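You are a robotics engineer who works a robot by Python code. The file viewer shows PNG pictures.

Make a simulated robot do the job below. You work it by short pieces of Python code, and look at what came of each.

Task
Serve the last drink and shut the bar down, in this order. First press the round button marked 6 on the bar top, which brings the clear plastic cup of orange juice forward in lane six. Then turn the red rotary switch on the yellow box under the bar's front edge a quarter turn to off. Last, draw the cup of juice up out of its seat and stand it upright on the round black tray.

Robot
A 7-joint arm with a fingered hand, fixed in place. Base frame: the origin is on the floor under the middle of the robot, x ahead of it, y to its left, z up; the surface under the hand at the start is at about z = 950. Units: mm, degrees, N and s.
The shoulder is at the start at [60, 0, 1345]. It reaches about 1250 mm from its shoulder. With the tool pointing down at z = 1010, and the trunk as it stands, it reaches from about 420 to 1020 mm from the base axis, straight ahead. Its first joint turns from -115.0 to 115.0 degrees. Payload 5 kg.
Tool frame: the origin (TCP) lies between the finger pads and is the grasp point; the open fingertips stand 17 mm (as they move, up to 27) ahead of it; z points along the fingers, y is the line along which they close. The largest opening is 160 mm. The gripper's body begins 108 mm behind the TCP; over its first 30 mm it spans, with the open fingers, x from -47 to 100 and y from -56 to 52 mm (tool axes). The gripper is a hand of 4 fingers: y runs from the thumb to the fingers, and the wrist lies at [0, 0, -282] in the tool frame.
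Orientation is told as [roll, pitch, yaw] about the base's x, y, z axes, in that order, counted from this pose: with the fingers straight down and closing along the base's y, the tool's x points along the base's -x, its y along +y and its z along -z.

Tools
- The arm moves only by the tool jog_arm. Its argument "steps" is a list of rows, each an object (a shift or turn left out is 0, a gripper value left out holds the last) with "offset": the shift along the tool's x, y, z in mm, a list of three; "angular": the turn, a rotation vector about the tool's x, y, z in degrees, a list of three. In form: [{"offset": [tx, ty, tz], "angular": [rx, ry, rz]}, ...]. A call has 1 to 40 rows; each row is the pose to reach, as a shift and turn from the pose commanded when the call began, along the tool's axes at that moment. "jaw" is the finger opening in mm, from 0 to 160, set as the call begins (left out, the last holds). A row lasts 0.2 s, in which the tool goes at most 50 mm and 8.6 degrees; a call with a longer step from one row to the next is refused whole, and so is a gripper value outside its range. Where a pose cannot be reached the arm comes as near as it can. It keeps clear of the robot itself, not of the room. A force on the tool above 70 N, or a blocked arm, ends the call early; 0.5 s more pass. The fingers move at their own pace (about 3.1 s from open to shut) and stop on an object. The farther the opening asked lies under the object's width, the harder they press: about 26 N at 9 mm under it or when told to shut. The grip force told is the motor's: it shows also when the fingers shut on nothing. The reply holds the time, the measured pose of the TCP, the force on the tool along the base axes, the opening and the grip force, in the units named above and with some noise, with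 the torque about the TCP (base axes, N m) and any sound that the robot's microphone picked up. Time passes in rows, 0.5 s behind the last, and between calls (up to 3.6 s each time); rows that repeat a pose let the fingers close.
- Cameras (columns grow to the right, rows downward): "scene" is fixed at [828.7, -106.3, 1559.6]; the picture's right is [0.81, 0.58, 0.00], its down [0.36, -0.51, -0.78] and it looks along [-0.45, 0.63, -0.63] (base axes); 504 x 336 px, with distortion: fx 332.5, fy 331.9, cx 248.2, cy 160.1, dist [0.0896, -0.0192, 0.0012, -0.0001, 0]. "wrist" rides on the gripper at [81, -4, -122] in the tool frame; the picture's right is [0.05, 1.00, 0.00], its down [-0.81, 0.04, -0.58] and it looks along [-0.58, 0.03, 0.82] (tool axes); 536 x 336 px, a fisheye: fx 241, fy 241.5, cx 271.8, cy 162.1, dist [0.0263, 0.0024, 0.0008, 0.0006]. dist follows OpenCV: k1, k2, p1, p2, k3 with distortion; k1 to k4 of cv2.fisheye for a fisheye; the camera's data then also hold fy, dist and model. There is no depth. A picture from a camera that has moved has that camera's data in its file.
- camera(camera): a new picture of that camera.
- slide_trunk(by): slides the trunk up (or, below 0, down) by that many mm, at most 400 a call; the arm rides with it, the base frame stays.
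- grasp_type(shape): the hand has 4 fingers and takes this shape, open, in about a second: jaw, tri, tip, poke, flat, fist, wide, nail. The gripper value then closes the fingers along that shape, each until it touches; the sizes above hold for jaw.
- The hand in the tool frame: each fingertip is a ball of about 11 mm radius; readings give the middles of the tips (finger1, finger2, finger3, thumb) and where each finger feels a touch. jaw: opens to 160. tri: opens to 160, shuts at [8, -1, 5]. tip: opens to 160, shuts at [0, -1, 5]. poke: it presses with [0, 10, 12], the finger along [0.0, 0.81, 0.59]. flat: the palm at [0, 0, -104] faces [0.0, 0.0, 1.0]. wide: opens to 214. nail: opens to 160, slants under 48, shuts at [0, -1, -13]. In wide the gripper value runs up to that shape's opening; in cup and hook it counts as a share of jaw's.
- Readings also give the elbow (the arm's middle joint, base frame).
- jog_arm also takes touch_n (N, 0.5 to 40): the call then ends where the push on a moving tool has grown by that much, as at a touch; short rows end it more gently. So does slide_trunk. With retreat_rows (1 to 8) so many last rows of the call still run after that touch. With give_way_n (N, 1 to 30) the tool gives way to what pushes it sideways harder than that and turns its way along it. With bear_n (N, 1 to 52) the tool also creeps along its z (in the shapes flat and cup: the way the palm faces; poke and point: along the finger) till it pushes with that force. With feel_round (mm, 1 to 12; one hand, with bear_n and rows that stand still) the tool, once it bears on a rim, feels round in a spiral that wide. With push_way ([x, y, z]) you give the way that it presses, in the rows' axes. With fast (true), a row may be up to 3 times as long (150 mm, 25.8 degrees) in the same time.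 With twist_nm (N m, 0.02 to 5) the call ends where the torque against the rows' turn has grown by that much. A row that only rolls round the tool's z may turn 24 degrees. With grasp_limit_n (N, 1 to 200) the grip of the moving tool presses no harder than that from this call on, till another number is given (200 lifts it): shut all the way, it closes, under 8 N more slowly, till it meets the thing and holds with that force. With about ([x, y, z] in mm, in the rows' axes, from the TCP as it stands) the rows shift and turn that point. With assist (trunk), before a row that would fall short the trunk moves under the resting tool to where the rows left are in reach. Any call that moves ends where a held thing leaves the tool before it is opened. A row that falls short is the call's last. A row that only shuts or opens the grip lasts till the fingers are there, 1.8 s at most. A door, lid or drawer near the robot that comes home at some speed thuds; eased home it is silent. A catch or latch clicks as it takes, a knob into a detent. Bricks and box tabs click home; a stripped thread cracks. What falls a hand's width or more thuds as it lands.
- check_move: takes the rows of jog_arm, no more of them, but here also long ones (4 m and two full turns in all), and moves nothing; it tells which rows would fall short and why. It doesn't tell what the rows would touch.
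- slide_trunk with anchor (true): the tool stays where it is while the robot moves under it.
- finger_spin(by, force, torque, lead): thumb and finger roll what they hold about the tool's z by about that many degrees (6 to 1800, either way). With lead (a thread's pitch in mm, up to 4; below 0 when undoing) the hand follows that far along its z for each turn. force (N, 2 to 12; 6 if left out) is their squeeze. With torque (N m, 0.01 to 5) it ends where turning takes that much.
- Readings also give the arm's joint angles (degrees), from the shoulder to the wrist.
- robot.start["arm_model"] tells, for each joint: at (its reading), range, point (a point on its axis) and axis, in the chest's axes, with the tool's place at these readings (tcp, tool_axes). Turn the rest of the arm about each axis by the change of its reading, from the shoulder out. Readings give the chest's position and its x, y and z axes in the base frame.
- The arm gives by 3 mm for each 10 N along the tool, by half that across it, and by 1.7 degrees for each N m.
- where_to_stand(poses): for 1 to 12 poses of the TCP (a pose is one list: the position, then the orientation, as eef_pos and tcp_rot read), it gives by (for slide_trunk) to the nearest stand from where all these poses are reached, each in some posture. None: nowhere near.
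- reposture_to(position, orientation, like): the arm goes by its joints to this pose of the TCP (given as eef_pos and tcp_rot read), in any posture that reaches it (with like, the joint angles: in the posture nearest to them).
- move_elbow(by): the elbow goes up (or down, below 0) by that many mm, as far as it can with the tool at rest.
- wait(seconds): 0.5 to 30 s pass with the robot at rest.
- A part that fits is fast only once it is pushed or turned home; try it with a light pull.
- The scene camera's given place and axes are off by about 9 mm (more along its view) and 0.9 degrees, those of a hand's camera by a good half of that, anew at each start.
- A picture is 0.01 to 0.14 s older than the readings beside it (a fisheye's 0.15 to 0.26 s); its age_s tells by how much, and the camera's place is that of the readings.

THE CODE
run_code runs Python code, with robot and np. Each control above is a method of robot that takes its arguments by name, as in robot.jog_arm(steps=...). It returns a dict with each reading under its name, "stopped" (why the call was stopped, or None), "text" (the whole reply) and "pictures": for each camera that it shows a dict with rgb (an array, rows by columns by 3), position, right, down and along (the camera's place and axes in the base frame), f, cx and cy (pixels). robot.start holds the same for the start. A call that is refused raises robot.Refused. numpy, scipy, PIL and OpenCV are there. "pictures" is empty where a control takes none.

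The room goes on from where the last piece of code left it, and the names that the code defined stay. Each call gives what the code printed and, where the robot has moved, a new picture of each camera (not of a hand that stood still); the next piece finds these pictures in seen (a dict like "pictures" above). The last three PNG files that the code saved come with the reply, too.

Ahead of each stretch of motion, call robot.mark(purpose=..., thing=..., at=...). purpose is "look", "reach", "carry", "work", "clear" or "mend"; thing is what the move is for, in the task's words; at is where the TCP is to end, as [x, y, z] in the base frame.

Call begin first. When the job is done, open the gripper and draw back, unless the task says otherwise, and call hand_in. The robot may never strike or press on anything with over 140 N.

Request:
begin()

```text
The code runs in /workdir/runs/start0.
time: 0.0
eef_pos: [411.6, 485.9, 1247.9]
tcp_rot: [0.0, 0.0, 0.0]
force: [0.0, 0.1, -0.5]
moment: [0.05, -0.04, -0.03]
width: 160.1
finger_force: 0.1
shape: jaw
fingertips: [[29.6, 90.1, 7.6], [-0.3, 90.0, 7.0], [-30.7, 90.5, 6.5], [0.9, -92.0, 3.0]]
joint angles: [-50.3, 21.2, 4.7, 109.3, -2.3, 49.6, -33.8]
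elbow: [196.9, 173.0, 1797.0]
trunk travel left (down, up): [-700.0, 290.0]
chest position: [0.5, 0.9, 1344.8]
chest axes: [[1.0, 0.0, 0.0], [0.0, 1.0, -0.0003], [0.0, 0.0003, 1.0]]
at 0 s; pictures: scene, wrist
```

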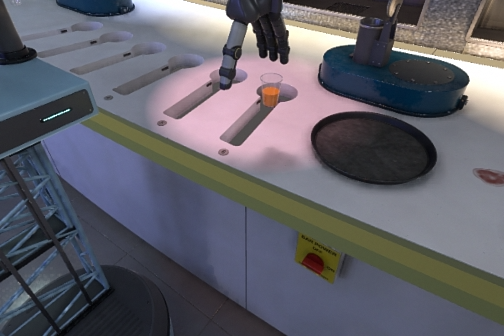

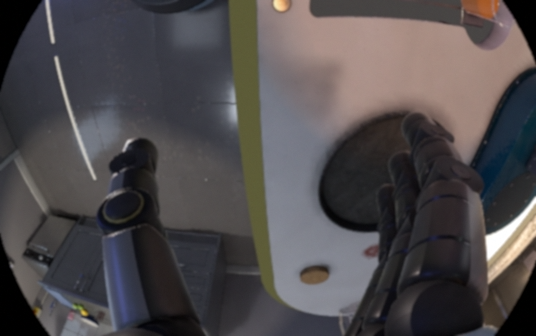

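```python
import cv2, json
from PIL import Image
s=robot.start
print(s.keys())
for k,v in s.items():
    if k not in('pictures','text'): print(k,v)
for k,v in s['pictures'].items():
    print(k,{a:b for a,b in v.items() if a!='rgb'})
def save(p,name,box=None,sc=3):
    im=Image.fromarray(p['rgb'] if isinstance(p,dict) else p)
    if box: im=im.crop(box)
    im=im.resize((int(im.width*sc),int(im.height*sc)),Image.BICUBIC); im.save(name)
save(s['pictures']['scene'],'a.png')
save(s['pictures']['wrist'],'b.png')
```

```text
dict_keys(['stopped', 'text', 'time', 'eef_pos', 'tcp_rot', 'force', 'moment', 'width', 'finger_force', 'shape', 'fingertips', 'joint angles', 'elbow', 'trunk travel left (down, up)', 'chest position', 'chest axes', 'pictures', 'arm_model'])
stopped None
time 0.0
eef_pos [411.6, 485.9, 1247.9]
tcp_rot [0.0, 0.0, 0.0]
force [0.0, 0.1, -0.5]
moment [0.05, -0.04, -0.03]
width 160.1
finger_force 0.1
shape jaw
fingertips [[29.6, 90.1, 7.6], [-0.3, 90.0, 7.0], [-30.7, 90.5, 6.5], [0.9, -92.0, 3.0]]
joint angles [-50.3, 21.2, 4.7, 109.3, -2.3, 49.6, -33.8]
elbow [196.9, 173.0, 1797.0]
trunk travel left (down, up) [-700.0, 290.0]
chest position [0.5, 0.9, 1344.8]
chest axes [[1.0, 0.0, 0.0], [0.0, 1.0, -0.0003], [0.0, 0.0003, 1.0]]
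arm_model {'at': [-50.28, 21.2, 4.7, 109.25, -2.29, 49.64, -33.83], 'range': [[-112.0, 112.0], [-18.0, 155.0], [-147.0, 147.0], [2.0, 147.0], [-164.0, 164.0], [-115.0, 115.0], [-172.0, 172.0]], 'point': [[60.0, -0.3, -99.9], [59.9, -0.4, 0.1], [94.5, 41.3, 139.7], [198.2, 171.5, 450.0], [277.8, 287.1, 387.4], [411.0, 485.3, 184.5], [411.0, 485.3, 114.5]], 'axis': [[0.0, 0.0003, -1.0], [-0.7692, 0.639, 0.0001], [0.231, 0.2779, 0.9324], [-0.8155, 0.578, 0.0298], [0.4248, 0.6327, -0.6474], [-0.8305, 0.557, -0.0007], [0.0007, -0.0002, -1.0]], 'slides': [False, False, False, False, False, False, False], 'tcp': [411.2, 485.3, -97.2], 'tool_axes': [[-1.0, 0.0002, -0.0007], [0.0002, 1.0, -0.0002], [0.0007, -0.0002, -1.0]]}
scene {'position': array([ 828.7, -106.3, 1559.6]), 'right': array([0.8127, 0.5827, 0.    ]), 'down': array([ 0.3643, -0.5081, -0.7805]), 'along': array([-0.4548,  0.6343, -0.6252]), 'f': 332.5, 'cx': 248.2, 'cy': 160.1, 'fy': 331.9, 'dist': array([ 0.0896, -0.0192,  0.0012, -0.0001,  0.    ]), 'model': 'radial', 'age_s': 0.043}
wrist {'position': array([ 331.3,  483. , 1370.4]), 'right': array([-0.0516,  0.9987, -0.0013]), 'down': array([0.8147, 0.0428, 0.5783]), 'along': array([ 0.5775,  0.0287, -0.8158]), 'f': 241.0, 'cx': 271.8, 'cy': 162.1, 'fy': 241.5, 'dist': array([0.0263, 0.0024, 0.0008, 0.0006]), 'model': 'fisheye', 'age_s': 0.191}
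at 0 s; pictures: a.png, b.png
```

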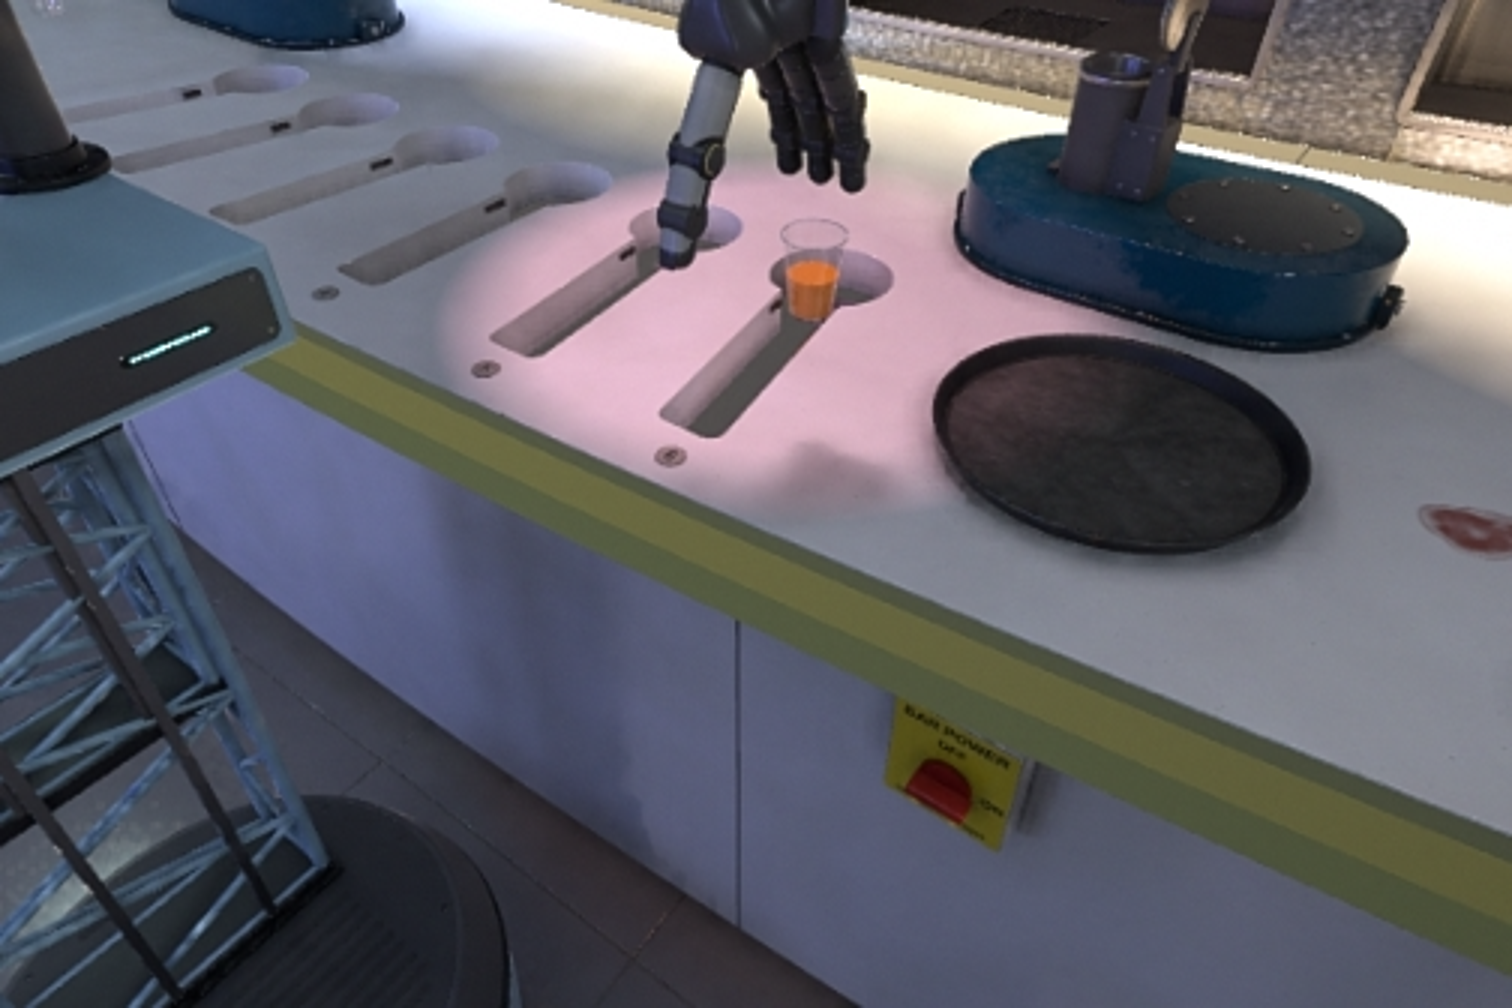

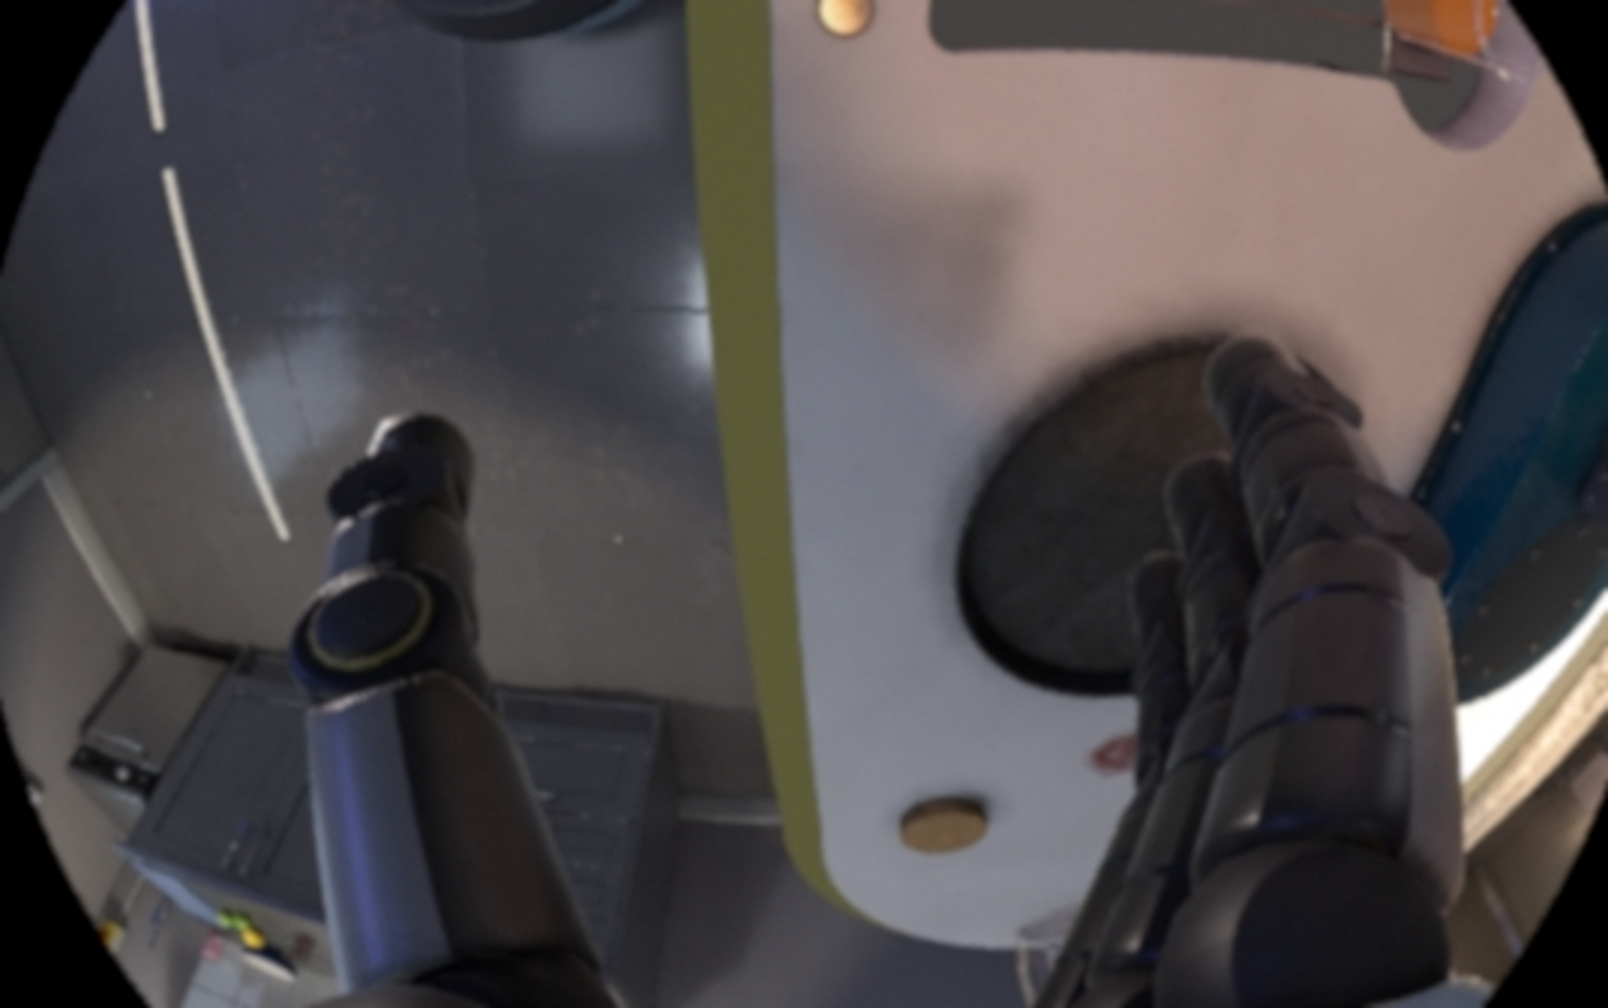

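```python
from scipy.spatial.transform import Rotation as Rot
def Kof(p): return np.array([[p['f'],0,p['cx']],[0,p['fy'],p['cy']],[0,0,1.]])
def Rc(p): return np.array([p['right'],p['down'],p['along']]).T
def ray(p,u,v):
    pt=np.array([[[u,v]]],float)
    if p['model']=='fisheye':
        x=(u-p['cx'])/p['f']; y=(v-p['cy'])/p['fy']; td=np.hypot(x,y); t=td; k=p['dist']
        for _ in range(20): t=td/(1+k[0]*t**2+k[1]*t**4+k[2]*t**6+k[3]*t**8)
        d=np.array([np.sin(t)*x/td,np.sin(t)*y/td,np.cos(t)])
    else:
        n=cv2.undistortPoints(pt,Kof(p),np.array(p['dist']))[0,0]; d=np.array([n[0],n[1],1.])
    d=Rc(p)@d
    return np.array(p['position'],float),d/np.linalg.norm(d)
def proj(p,P):
    P=np.atleast_2d(np.array(P,float)); c=(P-p['position'])@Rc(p)
    if p['model']=='fisheye':
        r=np.hypot(c[:,0],c[:,1]); t=np.arctan2(r,c[:,2]); k=p['dist']
        td=t*(1+k[0]*t**2+k[1]*t**4+k[2]*t**6+k[3]*t**8)
        return np.c_[p['cx']+p['f']*td*c[:,0]/r,p['cy']+p['fy']*td*c[:,1]/r]
    return cv2.projectPoints(c,np.zeros(3),np.zeros(3),Kof(p),np.array(p['dist']))[0][:,0]
def hit(p,u,v,val,ax=2):
    o,d=ray(p,u,v); return o+d*(val-o[ax])/d[ax]
def tri(*rs):
    A=np.zeros((3,3));b=np.zeros(3)
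    for o,d in rs:
        M=np.eye(3)-np.outer(d,d);A+=M;b+=M@o
    P=np.linalg.solve(A,b)
    return P,[float(np.linalg.norm(np.cross(P-o,d))) for o,d in rs]
def avg(cam,n=8):
    ps=[robot.camera(camera=cam)['pictures'][cam] for _ in range(n)]
    p=dict(ps[-1]); p['rgb']=np.mean([q['rgb'].astype(float) for q in ps],0).round().astype(np.uint8)
    for k in('position','right','down','along'): p[k]=np.mean([q[k] for q in ps],0)
    return p
np.set_printoptions(precision=1,suppress=True)
S0=avg('scene');W0=avg('wrist')
save(S0,'a.png',(280,215,360,295),12)
save(S0,'b.png',(200,60,320,170),9)
save(S0,'c.png',(90,85,250,170),9)
px=lambda u,v:((u+.5)/3-.5,(v+.5)/3-.5)
print('button',tri(ray(S0,*px(670,456)),ray(W0,*px(846,12))))
for n,uv in dict(b6=(670,456),b5=(485,369),b4=(325,293),l1=(660,413),l2=(715,437),cupb=(810,318),hole=(832,277),trayL=(933,410),trayR=(1310,462),trayN=(1150,552),trayF=(1080,335),e1=(400,375),e2=(1000,633),e3=(1500,838)).items():
    print(n,hit(S0,*px(*uv),950))
for n,uv in dict(b6=(846,12),l2=(935,45),e1=(770,10),e2=(790,500),e3=(690,10),e4=(730,500)).items():
    print(n,hit(W0,*px(*uv),950))
```

```text
button (array([313.2, 493.6, 961. ]), [5.513746830289183, 5.513746830289087])
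b6 [299.4 501.  950. ]
b5 [ 27.7 506.  950. ]
b4 [-263.   512.8  950. ]
l1 [242.8 553.9 950. ]
l2 [316.7 553.4 950. ]
cupb [262.5 818.9 950. ]
hole [227.6 926.  950. ]
trayL [476.9 728.4 950. ]
trayR [815.4 858.4 950. ]
trayN [735.  639.7 950. ]
trayF [544.8 967.7 950. ]
e1 [-38.3 442.3 950. ]
e2 [669.4 472.  950. ]
e3 [1003.   496.5  950. ]
b6 [317.  497.6 950. ]
l2 [331.2 547.1 950. ]
e1 [317.8 456.8 950. ]
e2 [641.1 479.3 950. ]
e3 [318.  413.5 950. ]
e4 [643.4 435.8 950. ]
at 0 s; pictures: a.png, b.png, c.png
```

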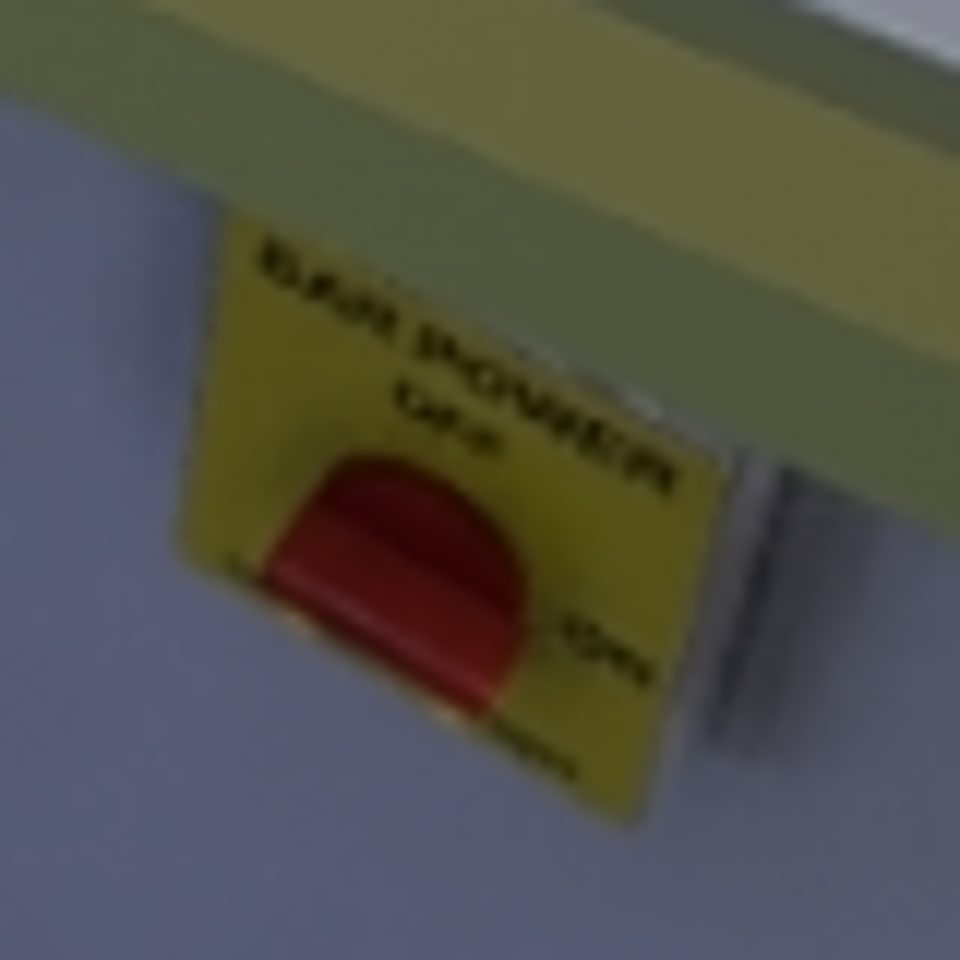

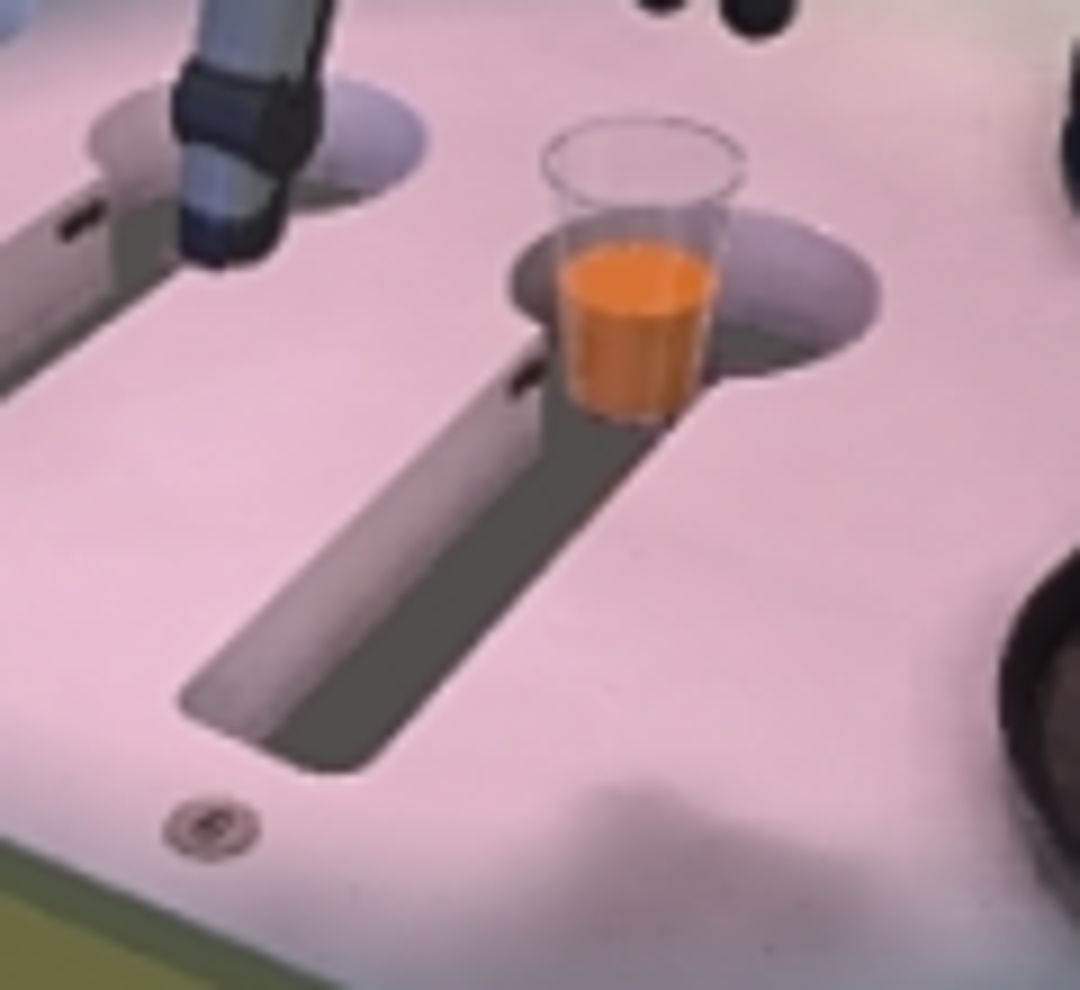

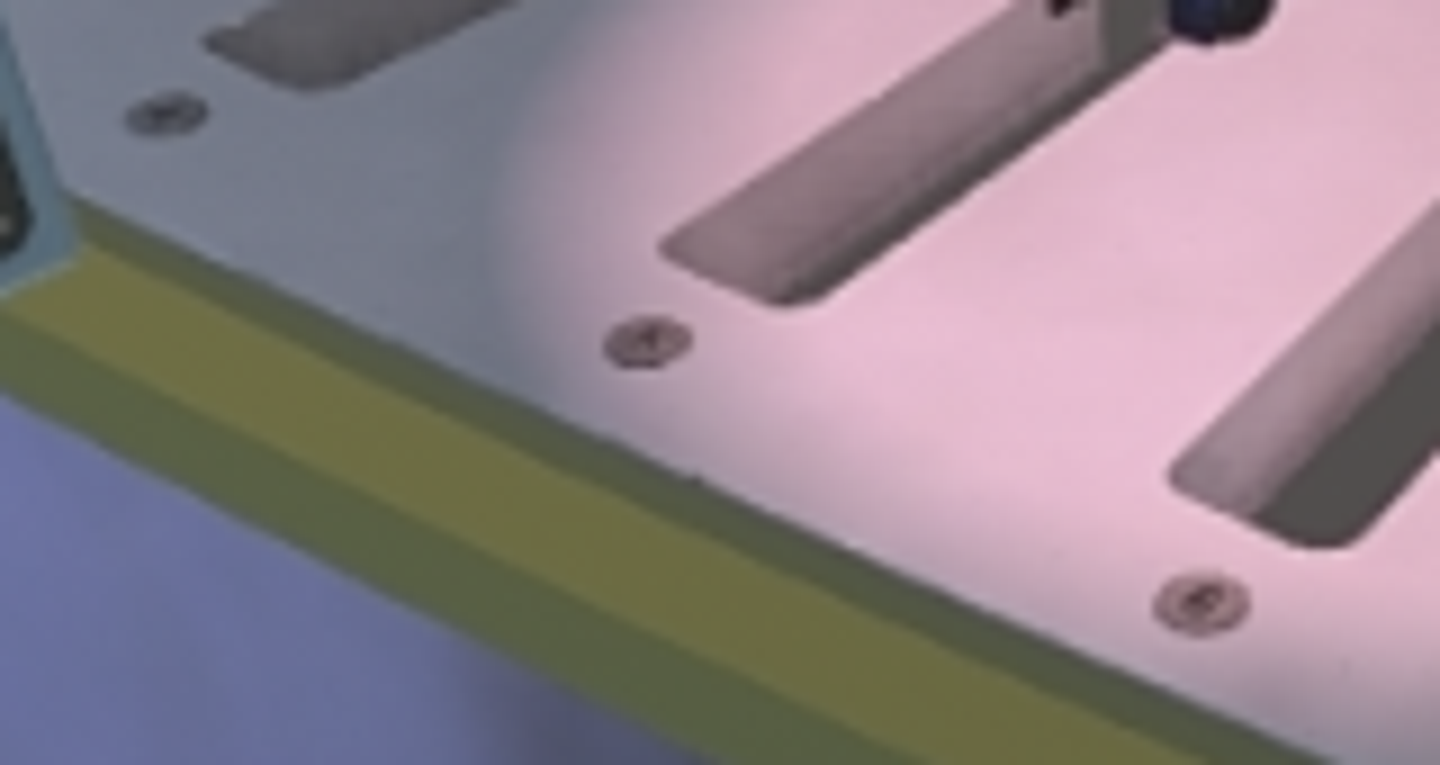

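```python
def rect(p,org,ex,ey,w,h,res=1.,grid=50):
    # org: top-left point; ex,ey unit axes
    org=np.array(org,float);ex=np.array(ex,float);ey=np.array(ey,float)
    W=int(w*res);H=int(h*res)
    a,b=np.meshgrid(np.arange(W)/res,np.arange(H)/res)
    P=org+a.reshape(-1,1)*ex+b.reshape(-1,1)*ey
    uv=proj(p,P).reshape(H,W,2).astype(np.float32)
    im=cv2.remap(p['rgb'],uv[...,0],uv[...,1],cv2.INTER_CUBIC)
    return im
def top(p,x0,x1,y0,y1,z,res=1.,grid=50,gain=1):
    im=rect(p,[x0,y1,z],[1,0,0],[0,-1,0],x1-x0,y1-y0,res)
    im=np.clip(im*float(gain),0,255).astype(np.uint8)
    ov=im.copy()
    for x in np.arange(np.ceil(x0/grid)*grid,x1,grid):
        u=int((x-x0)*res);cv2.line(ov,(u,0),(u,ov.shape[0]),(0,255,255),1);cv2.putText(im,str(int(x)),(u+2,12),0,.4,(255,255,0),1)
    for y in np.arange(np.ceil(y0/grid)*grid,y1,grid):
        v=int((y1-y)*res);cv2.line(ov,(0,v),(ov.shape[1],v),(0,255,255),1);cv2.putText(im,str(int(y)),(2,v-2),0,.4,(255,255,0),1)
    return cv2.addWeighted(im,.75,ov,.25,0)
Image.fromarray(top(S0,-400,1100,300,1150,950,1,100)).save('a.png')
Image.fromarray(top(W0,-400,1100,300,1150,950,1,100)).save('b.png')
```

```text
at 0 s; pictures: a.png, b.png
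```

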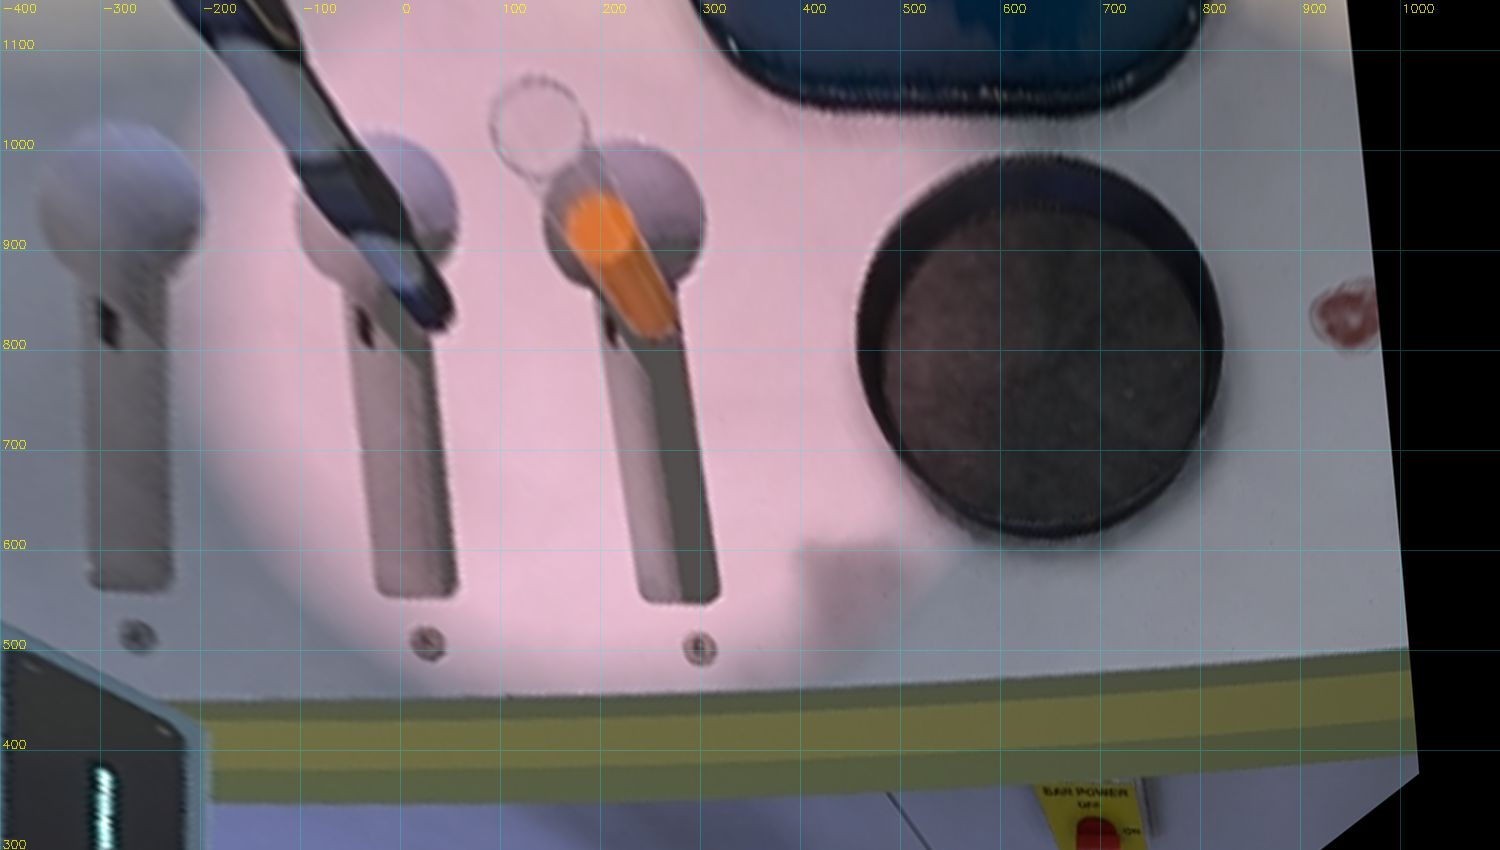

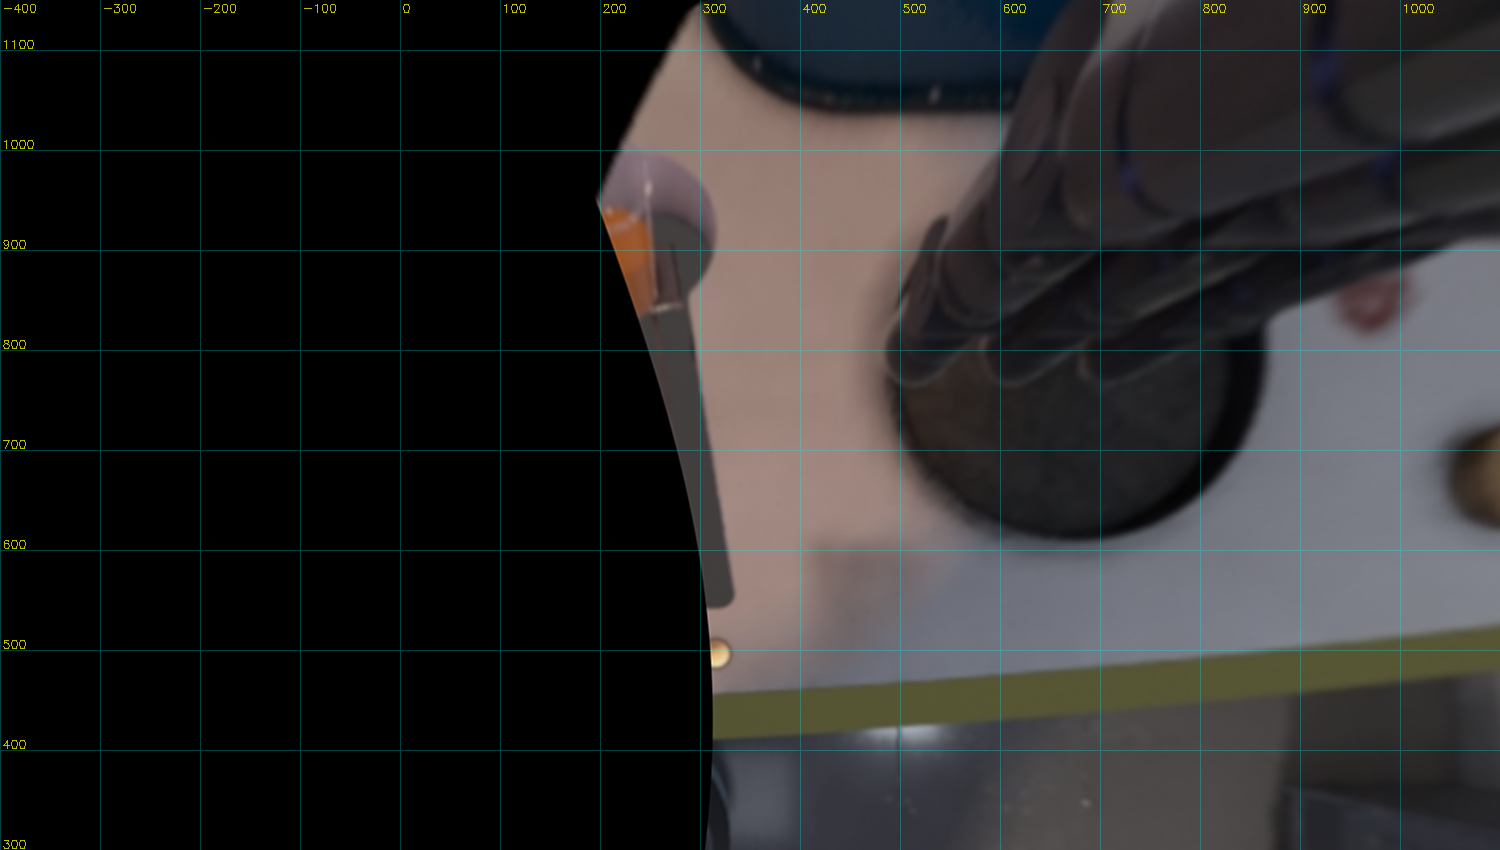

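```python
R0=np.diag([-1.,1,-1])
def Rof(rpy): return Rot.from_euler('xyz',rpy,degrees=True).as_matrix()@R0
def rpyof(R): return Rot.from_matrix(R@R0.T).as_euler('xyz',degrees=True)
def tips(r): return np.array(r['eef_pos'])+np.array(r['fingertips'])@Rof(r['tcp_rot']).T
def overlay(p,pts,name,box=None,sc=4,rad=None,gam=1.):
    im=Image.fromarray((255*(p['rgb']/255.)**gam).astype(np.uint8))
    box=box or (0,0,im.width,im.height)
    im=np.array(im.crop(box).resize((int((box[2]-box[0])*sc),int((box[3]-box[1])*sc)),Image.BICUBIC))
    for P in pts:
        u,v=proj(p,P)[0]; c=(int(round((u+.5-box[0])*sc)),int(round((v+.5-box[1])*sc)))
        cv2.circle(im,c,2,(0,255,0),-1)
        if rad:
            d=np.array(P)-p['position'];d/=np.linalg.norm(d);a=np.cross(d,[0.3,0.2,1]);a/=np.linalg.norm(a);b=np.cross(d,a)
            t=np.linspace(0,6.283,40)[:,None]
            q=proj(p,np.array(P)+rad*(np.cos(t)*a+np.sin(t)*b))
            q=((q+.5-np.array(box[:2]))*sc).round().astype(np.int32)
            cv2.polylines(im,[q],True,(0,255,0),1)
    Image.fromarray(im).save(name)
r=robot.start
overlay(S0,tips(r),'a.png',(200,0,310,100),10,11,.7)
overlay(W0,tips(r),'b.png',(80,90,500,240),3.6,11,.7)
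print(tips(r))
```

```text
[[ 382.   576.  1240.3]
 [ 411.9  575.9 1240.9]
 [ 442.3  576.4 1241.4]
 [ 410.7  393.9 1244.9]]
at 0 s; pictures: a.png, b.png
```

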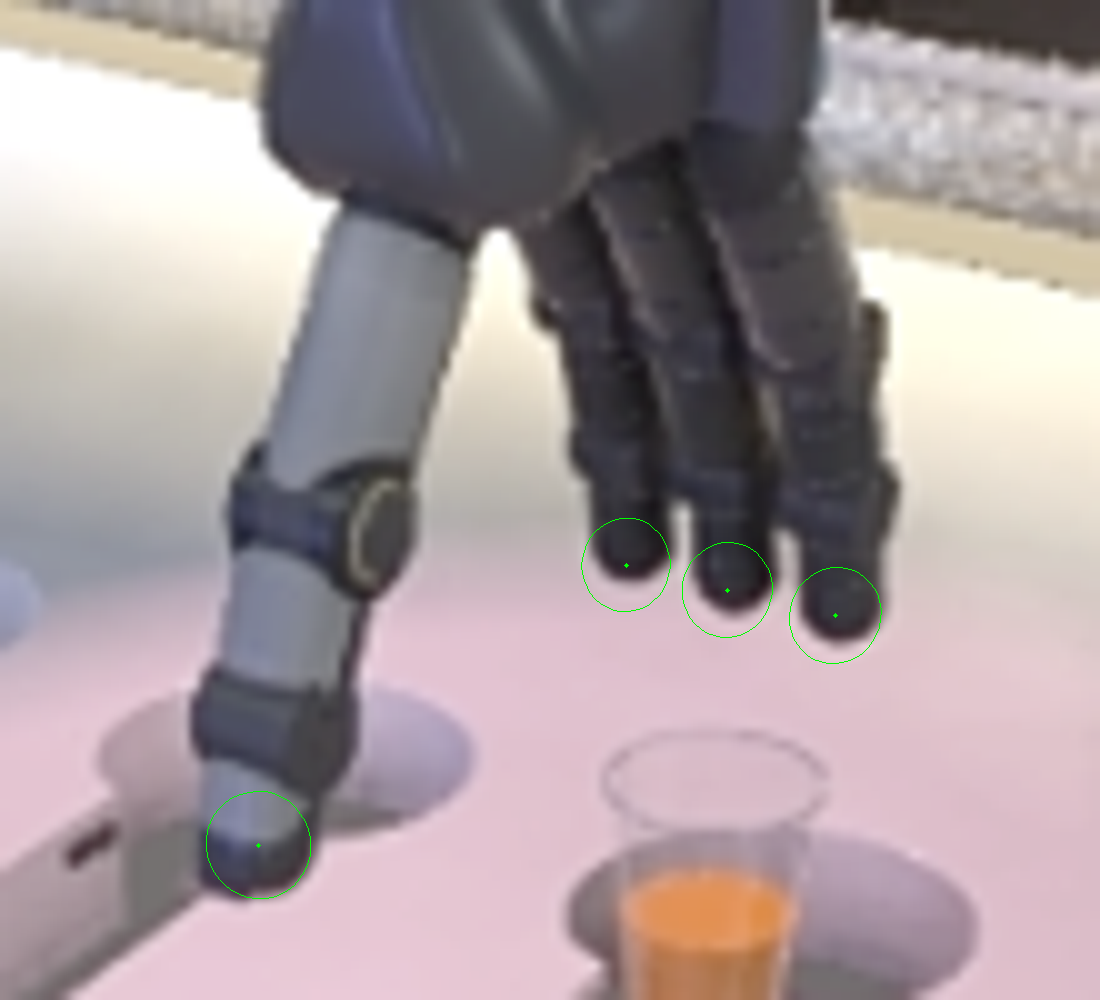

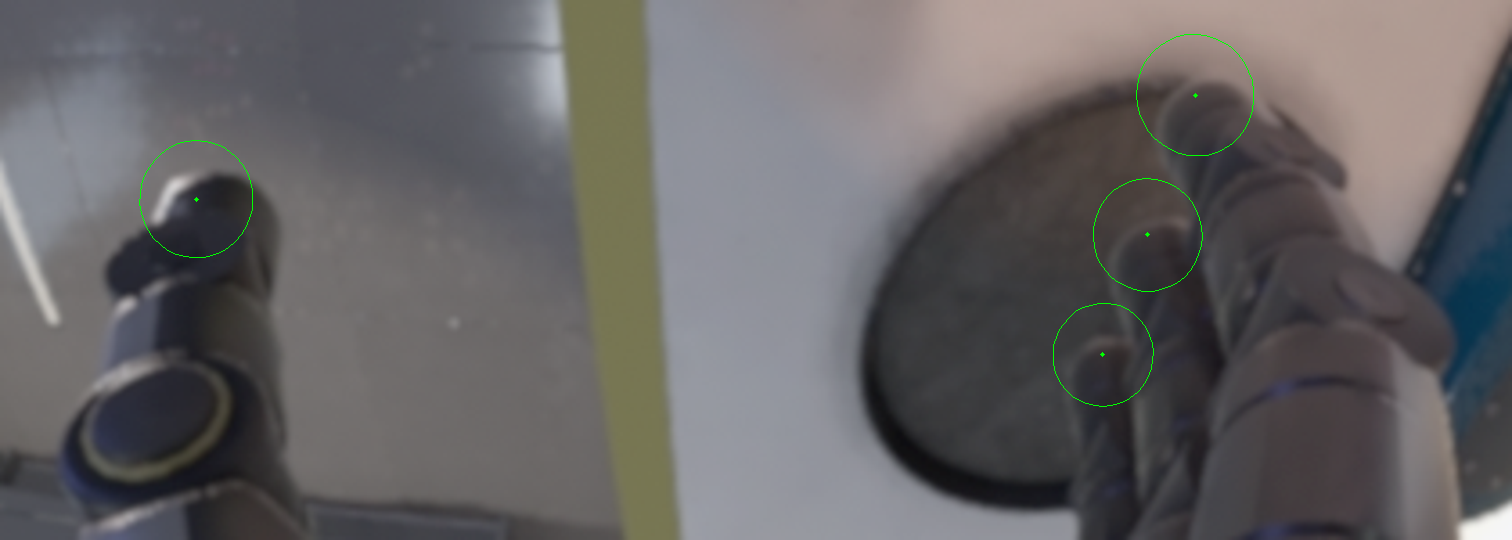

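```python
for n,uv in dict(seam=(740,925),f2=(300,620),f3=(860,1005)).items(): print(n,hit(S0,*px(*uv),0),hit(S0,*px(*uv),100))
robot.mark(purpose='reach',thing='round button marked 6',at=[308,497,1040])
r=robot.grasp_type(shape='poke')
print(r['text'])
```

```text
seam [345.1 553.    0. ] [376.1 510.7 100. ]
f2 [-794.3  553.     0. ] [-690.2  510.8  100. ]
f3 [559.7 561.    0. ] [577.  518.2 100. ]
time: 1.6
eef_pos: [411.6, 485.9, 1248.0]
tcp_rot: [0.0, 0.0, 0.0]
force: [-0.1, -0.5, -0.1]
moment: [0.0, 0.0, -0.01]
width: 0.1
finger_force: 0.1
shape: poke
fingertips: [[30.1, 12.7, -34.7], [-0.7, 12.8, -34.8], [-29.3, 11.9, -35.1], [-0.7, 4.9, 4.4]]
joint angles: [-50.3, 21.2, 4.7, 109.3, -2.3, 49.6, -33.8]
elbow: [196.9, 173.0, 1797.0]
trunk travel left (down, up): [-700.0, 290.0]
chest position: [0.5, 0.9, 1344.8]
chest axes: [[1.0, 0.0, 0.0], [0.0, 1.0, -0.0002], [0.0, 0.0002, 1.0]]
at 2 s; pictures: scene, wrist
```

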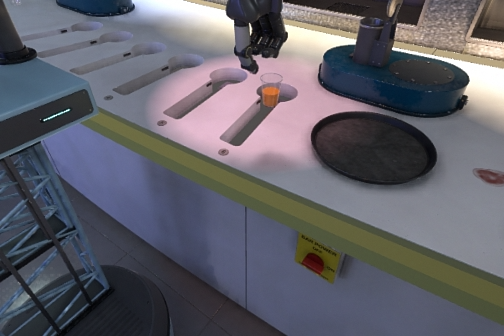

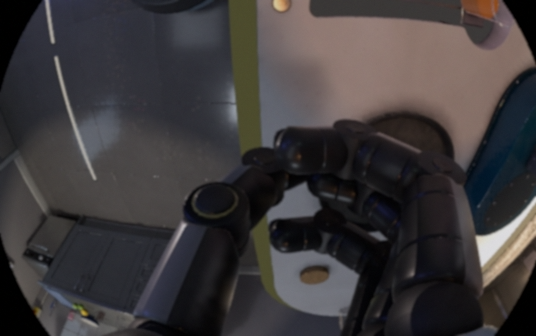

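```python
c12=lambda u,v:(280+(u+.5)/12-.5,215+(v+.5)/12-.5)
for y in(480,500,520,540):
    print(y,[hit(S0,*c12(*uv),y,1) for uv in[(178,560),(635,830),(728,465),(410,560)]])
print('back',hit(S0,*c12(705,745),565,1),hit(S0,*c12(782,465),565,1))
AM=robot.start['arm_model']
def fk(q,chest=(0,0,1345),full=False):
    T=np.eye(4);pts=[]
    for i in range(7):
        a=np.array(AM['axis'][i]);a=a/np.linalg.norm(a);p=np.array(AM['point'][i])
        pts.append(T[:3,:3]@p+T[:3,3]+chest)
        Rm=Rot.from_rotvec(a*np.radians(q[i]-AM['at'][i])).as_matrix()
        M=np.eye(4);M[:3,:3]=Rm;M[:3,3]=p-Rm@p;T=T@M
    P=T[:3,:3]@AM['tcp']+T[:3,3]+chest;Rr=T[:3,:3]@np.array(AM['tool_axes']).T
    return (P,Rr,np.array(pts)) if full else (P,Rr)
from scipy.optimize import least_squares
def ik(P,Rr,q0,chest=(0,0,1345),w=0.02):
    lo,hi=np.array(AM['range']).T
    def f(q):
        p,r_=fk(q,chest);return np.r_[p-P,300*Rot.from_matrix(r_@Rr.T).as_rotvec(),w*(q-q0)]
    s=least_squares(f,np.clip(q0,lo+.1,hi-.1),bounds=(lo,hi));return s.x,np.linalg.norm(s.fun[:6])
def Rz(a):return Rot.from_euler('z',a,degrees=True).as_matrix()
def Rx(a):return Rot.from_euler('x',a,degrees=True).as_matrix()
def Ry(a):return Rot.from_euler('y',a,degrees=True).as_matrix()
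def fwd(pitch,yaw=0,roll=0): # tool pitched from down towards +y, camera on far/upper side
    return Rz(yaw)@Rx(pitch)@Rz(-90)@R0@Rz(roll)
q=np.array(r['joint angles'])
for n,P,Rr in [('btn',[308,497,965],fwd(30,-15)),('pre',[620,350,800],fwd(90,3,90)),('sw',[620,490,780],fwd(90,3,90)),('sw2',[620,490,780],fwd(90,3,0)),('out',[560,350,900],fwd(80,0,0)),('cup',[290,590,1020],fwd(70,-20)),('tray',[655,790,1040],fwd(70,-35))]:
    q,e=ik(np.array(P,float),Rr,q);print(n,q,round(e,1),fk(q,full=True)[2][[3,5]],rpyof(Rr))
```

```text
480 [array([585. , 480. , 660.8]), array([711. , 480. , 660.1]), array([710., 480., 804.]), array([644.5, 480. , 711.9])]
500 [array([576.7, 500. , 630.1]), array([707. , 500. , 629.4]), array([706. , 500. , 778.2]), array([638.2, 500. , 683. ])]
520 [array([568.4, 520. , 599.4]), array([703. , 520. , 598.7]), array([701.9, 520. , 752.4]), array([631.9, 520. , 654.1])]
540 [array([560.1, 540. , 568.8]), array([698.9, 540. , 568.1]), array([697.9, 540. , 726.6]), array([625.6, 540. , 625.2])]
back [705.6 565.  582.1] [705.3 565.  704.7]
btn [-28.1  51.9  33.7 136.1  21.2 -32.2  38.4] 0.0 [[ 414.6  216.5 1624.8]
 [ 271.6  361.  1209. ]] [   0.   30. -105.]
pre [ 29.8 110.8  45.1  79.2  35.8  51.4  23.9] 0.0 [[ 470.7 -200.1 1139.3]
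 [ 634.7   68.7  800. ]] [ -90.    0. -177.]
sw [ 16.9 116.7  52.2  70.8  39.   46.3  23.2] 0.0 [[ 484.9  -93.8 1096.7]
 [ 634.8  208.7  780. ]] [ -90.    0. -177.]
solution.py:74: UserWarning: Gimbal lock detected. Setting third angle to zero since it is not possible to uniquely determine all angles.
sw2 [ 24.5 127.7  67.3  70.9   7.2  40.8 -48.4] 0.0 [[ 426.3 -123.3 1026.2]
 [ 634.7  208.7  780. ]] [87. 90.  0.]
out [ 46.2 109.   55.9 106.9   8.7  21.4 -44.4] 0.0 [[ 407.1 -310.2 1159.4]
 [ 559.9   72.6  948.9]] [  0.  80. -90.]
cup [ 18.4 140.4  71.  137.   -7.6 -63.5 -43. ] 0.0 [[ 364.1  -58.6  951.2]
 [ 199.4  341.3 1116.3]] [   0.   70. -110.]
tray [ -9.2 119.6  99.1  87.4   6.6 -45.4 -32.1] 0.0 [[ 485.   111.8 1104.7]
 [ 503.1  573.2 1136.3]] [   0.   70. -125.]
at 2 s; pictures: none, as the robot has not moved
```

```python
import warnings; warnings.filterwarnings('ignore')
from scipy.spatial.transform import Slerp, RotationSpline
from scipy.interpolate import CubicSpline, PchipInterpolator
cmd=dict(P=np.array([411.6,485.9,1248.0]),R=Rof([0,0,0]))
def plan(wps,vmax=42,wmax=7.5,ramp=3,start=None,nmin=2):
    P0,Ra=start or (cmd['P'],cmd['R'])
    Ps=np.array([P0]+[np.array(w[0],float) for w in wps]);Rs=Rot.from_matrix([Ra]+[w[1] for w in wps])
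    d=np.maximum(np.linalg.norm(np.diff(Ps,axis=0),axis=1)/vmax,np.degrees((Rs[1:]*Rs[:-1].inv()).magnitude())/wmax)+1e-6
    t=np.r_[0,np.cumsum(d)]
    cs=PchipInterpolator(t,Ps) if len(t)>2 else (lambda s:Ps[0]+np.outer(s/t[-1],Ps[1]-Ps[0]))
    sl=Slerp(t,Rs)
    tt=np.linspace(0,t[-1],600);PP=cs(tt);RR=sl(tt)
    dd=np.maximum(np.linalg.norm(np.diff(PP,axis=0),axis=1)/vmax,np.degrees((RR[1:]*RR[:-1].inv()).magnitude())/wmax)+1e-9
    L=np.r_[0,np.cumsum(dd)]
    n=nmin
    while True:
        k=np.arange(n)+.5; v=np.minimum(1,np.minimum(k,n-k)/ramp); v=np.sin(v*np.pi/2)
        if v.sum()>=L[-1]:break
        n+=1
    ts=np.clip(np.interp(np.cumsum(v)/v.sum()*L[-1],L,tt),0,t[-1])
    return list(zip(cs(ts),sl(ts).as_matrix()))
def rows(poses,start=None):
    P0,Ra=start or (cmd['P'],cmd['R'])
    return [dict(offset=[float(x) for x in np.round(Ra.T@(P-P0),2)],angular=[float(x) for x in np.round(np.degrees(Rot.from_matrix(Ra.T@Rr).as_rotvec()),3)]) for P,Rr in poses]
def go(poses,**kw):
    global last
    r=robot.jog_arm(steps=rows(poses),**kw);last=r
    if r['stopped'] is None: cmd['P'],cmd['R']=np.array(poses[-1][0]),np.array(poses[-1][1])
    else: cmd['P'],cmd['R']=np.array(r['eef_pos']),Rof(r['tcp_rot'])
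    print(r['text']);print('err',np.array(r['eef_pos'])-cmd['P'],np.degrees(Rot.from_matrix(Rof(r['tcp_rot'])@cmd['R'].T).as_rotvec()))
    return r
def chk(poses): print(len(poses),robot.check_move(steps=rows(poses))['text'])
Rb=fwd(30,-15)
pl=plan([([298,425,1055],Rb)])
chk(pl)
for z in(1150,1200,1245):print(hit(S0,*px(297,335),z),hit(S0,*px(262,245),z))
```

```text
17 would fall short: row 17 (row 17: joint 4 at its end (1 is at the shoulder); short by 4.0 mm and 1.0 degrees; the last pose is in reach with the trunk moved by 50.0 mm; with assist the robot looks for a place from which the rows are in reach)
fingertips at the last pose, as now bent (base frame): [[311.0, 430.0, 1100.0], [306.0, 404.0, 1085.0], [298.0, 380.0, 1070.0], [303.0, 425.0, 1051.0]]
[ 136.1  253.8 1150. ] [ -24.5  333.1 1150. ]
[ 220.6  209.8 1200. ] [  79.7  279.5 1200. ]
[ 296.7  170.2 1245. ] [ 173.4  231.2 1245. ]
at 2 s; pictures: scene, wrist
```

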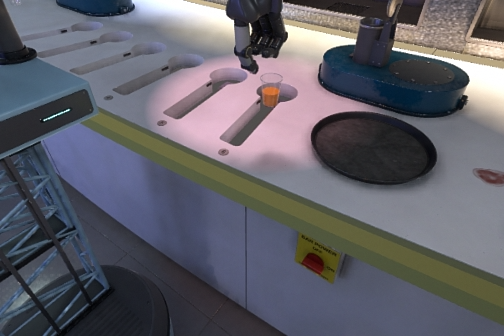

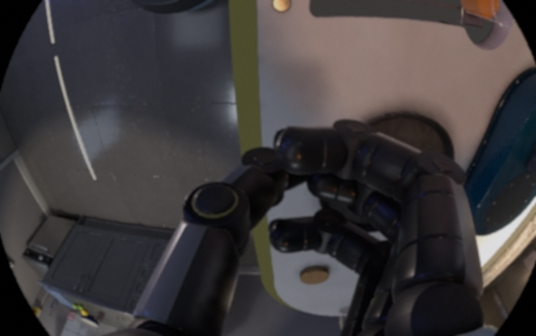

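```python
Rb=fwd(22,0)
pl=plan([([308,452,1040],Rb)])
t=robot.check_move(steps=rows(pl))['text'];print(t)
if 'short' not in t.split('\n')[0] or 'no row' in t.lower():
    robot.mark(purpose='reach',thing='round button marked 6',at=[308,452,1040])
    r=go(pl)
```

```text
every row is in reach
fingertips at the last pose, as now bent (base frame): [[320.0, 466.0, 1083.0], [321.0, 439.0, 1072.0], [320.0, 411.0, 1061.0], [313.0, 453.0, 1036.0]]
time: 5.2
eef_pos: [306.6, 450.7, 1041.0]
tcp_rot: [0.1, 21.9, -89.9]
force: [0.2, -0.1, -0.6]
moment: [0.02, 0.0, -0.01]
width: 0.1
finger_force: 0.0
shape: poke
fingertips: [[30.6, 14.2, -38.4], [-0.4, 13.5, -38.9], [-29.9, 15.2, -39.2], [-0.6, -0.5, 3.7]]
joint angles: [-20.3, 38.7, 38.4, 137.9, 49.8, -11.4, -2.1]
elbow: [369.0, 142.6, 1714.9]
joints allow a turn about the tool's z of: [220.0, -300.0]
trunk travel left (down, up): [-700.0, 290.0]
chest position: [0.2, 0.8, 1344.3]
chest axes: [[1.0, 0.0, 0.0001], [0.0, 1.0, -0.0002], [-0.0001, 0.0002, 1.0]]
err [-1.4 -1.3  1. ] [-0.1 -0.1  0.1]
at 5 s; pictures: scene, wrist
```

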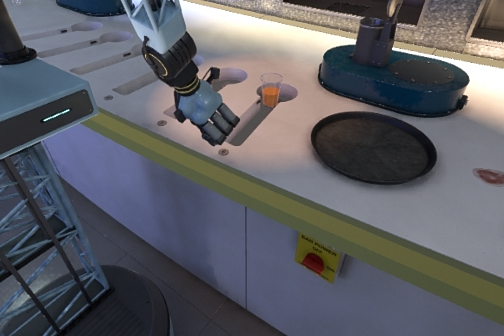

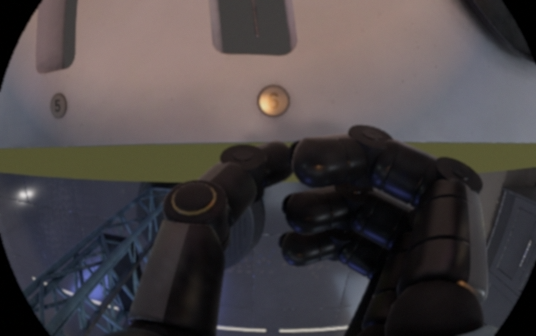

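```python
rr=[robot.camera(camera='wrist') for _ in range(8)]
print(rr[0].keys()); print(rr[0]['text'])
W1=avg('wrist');S1=avg('scene')
save(W1,'a.png',(20,0,340,200),4.5)
save(W1,'b.png',(245,72,305,132),14)
print(W1['position'],cmd['P'])
Image.fromarray(top(W1,0,600,400,700,950,2.5,50)).save('c.png')
```

```text
dict_keys(['stopped', 'text', 'taken', 'pictures'])
taken
[ 303.2  480.4 1184.4] [ 308.  452. 1040.]
at 5 s; pictures: a.png, b.png, c.png
```

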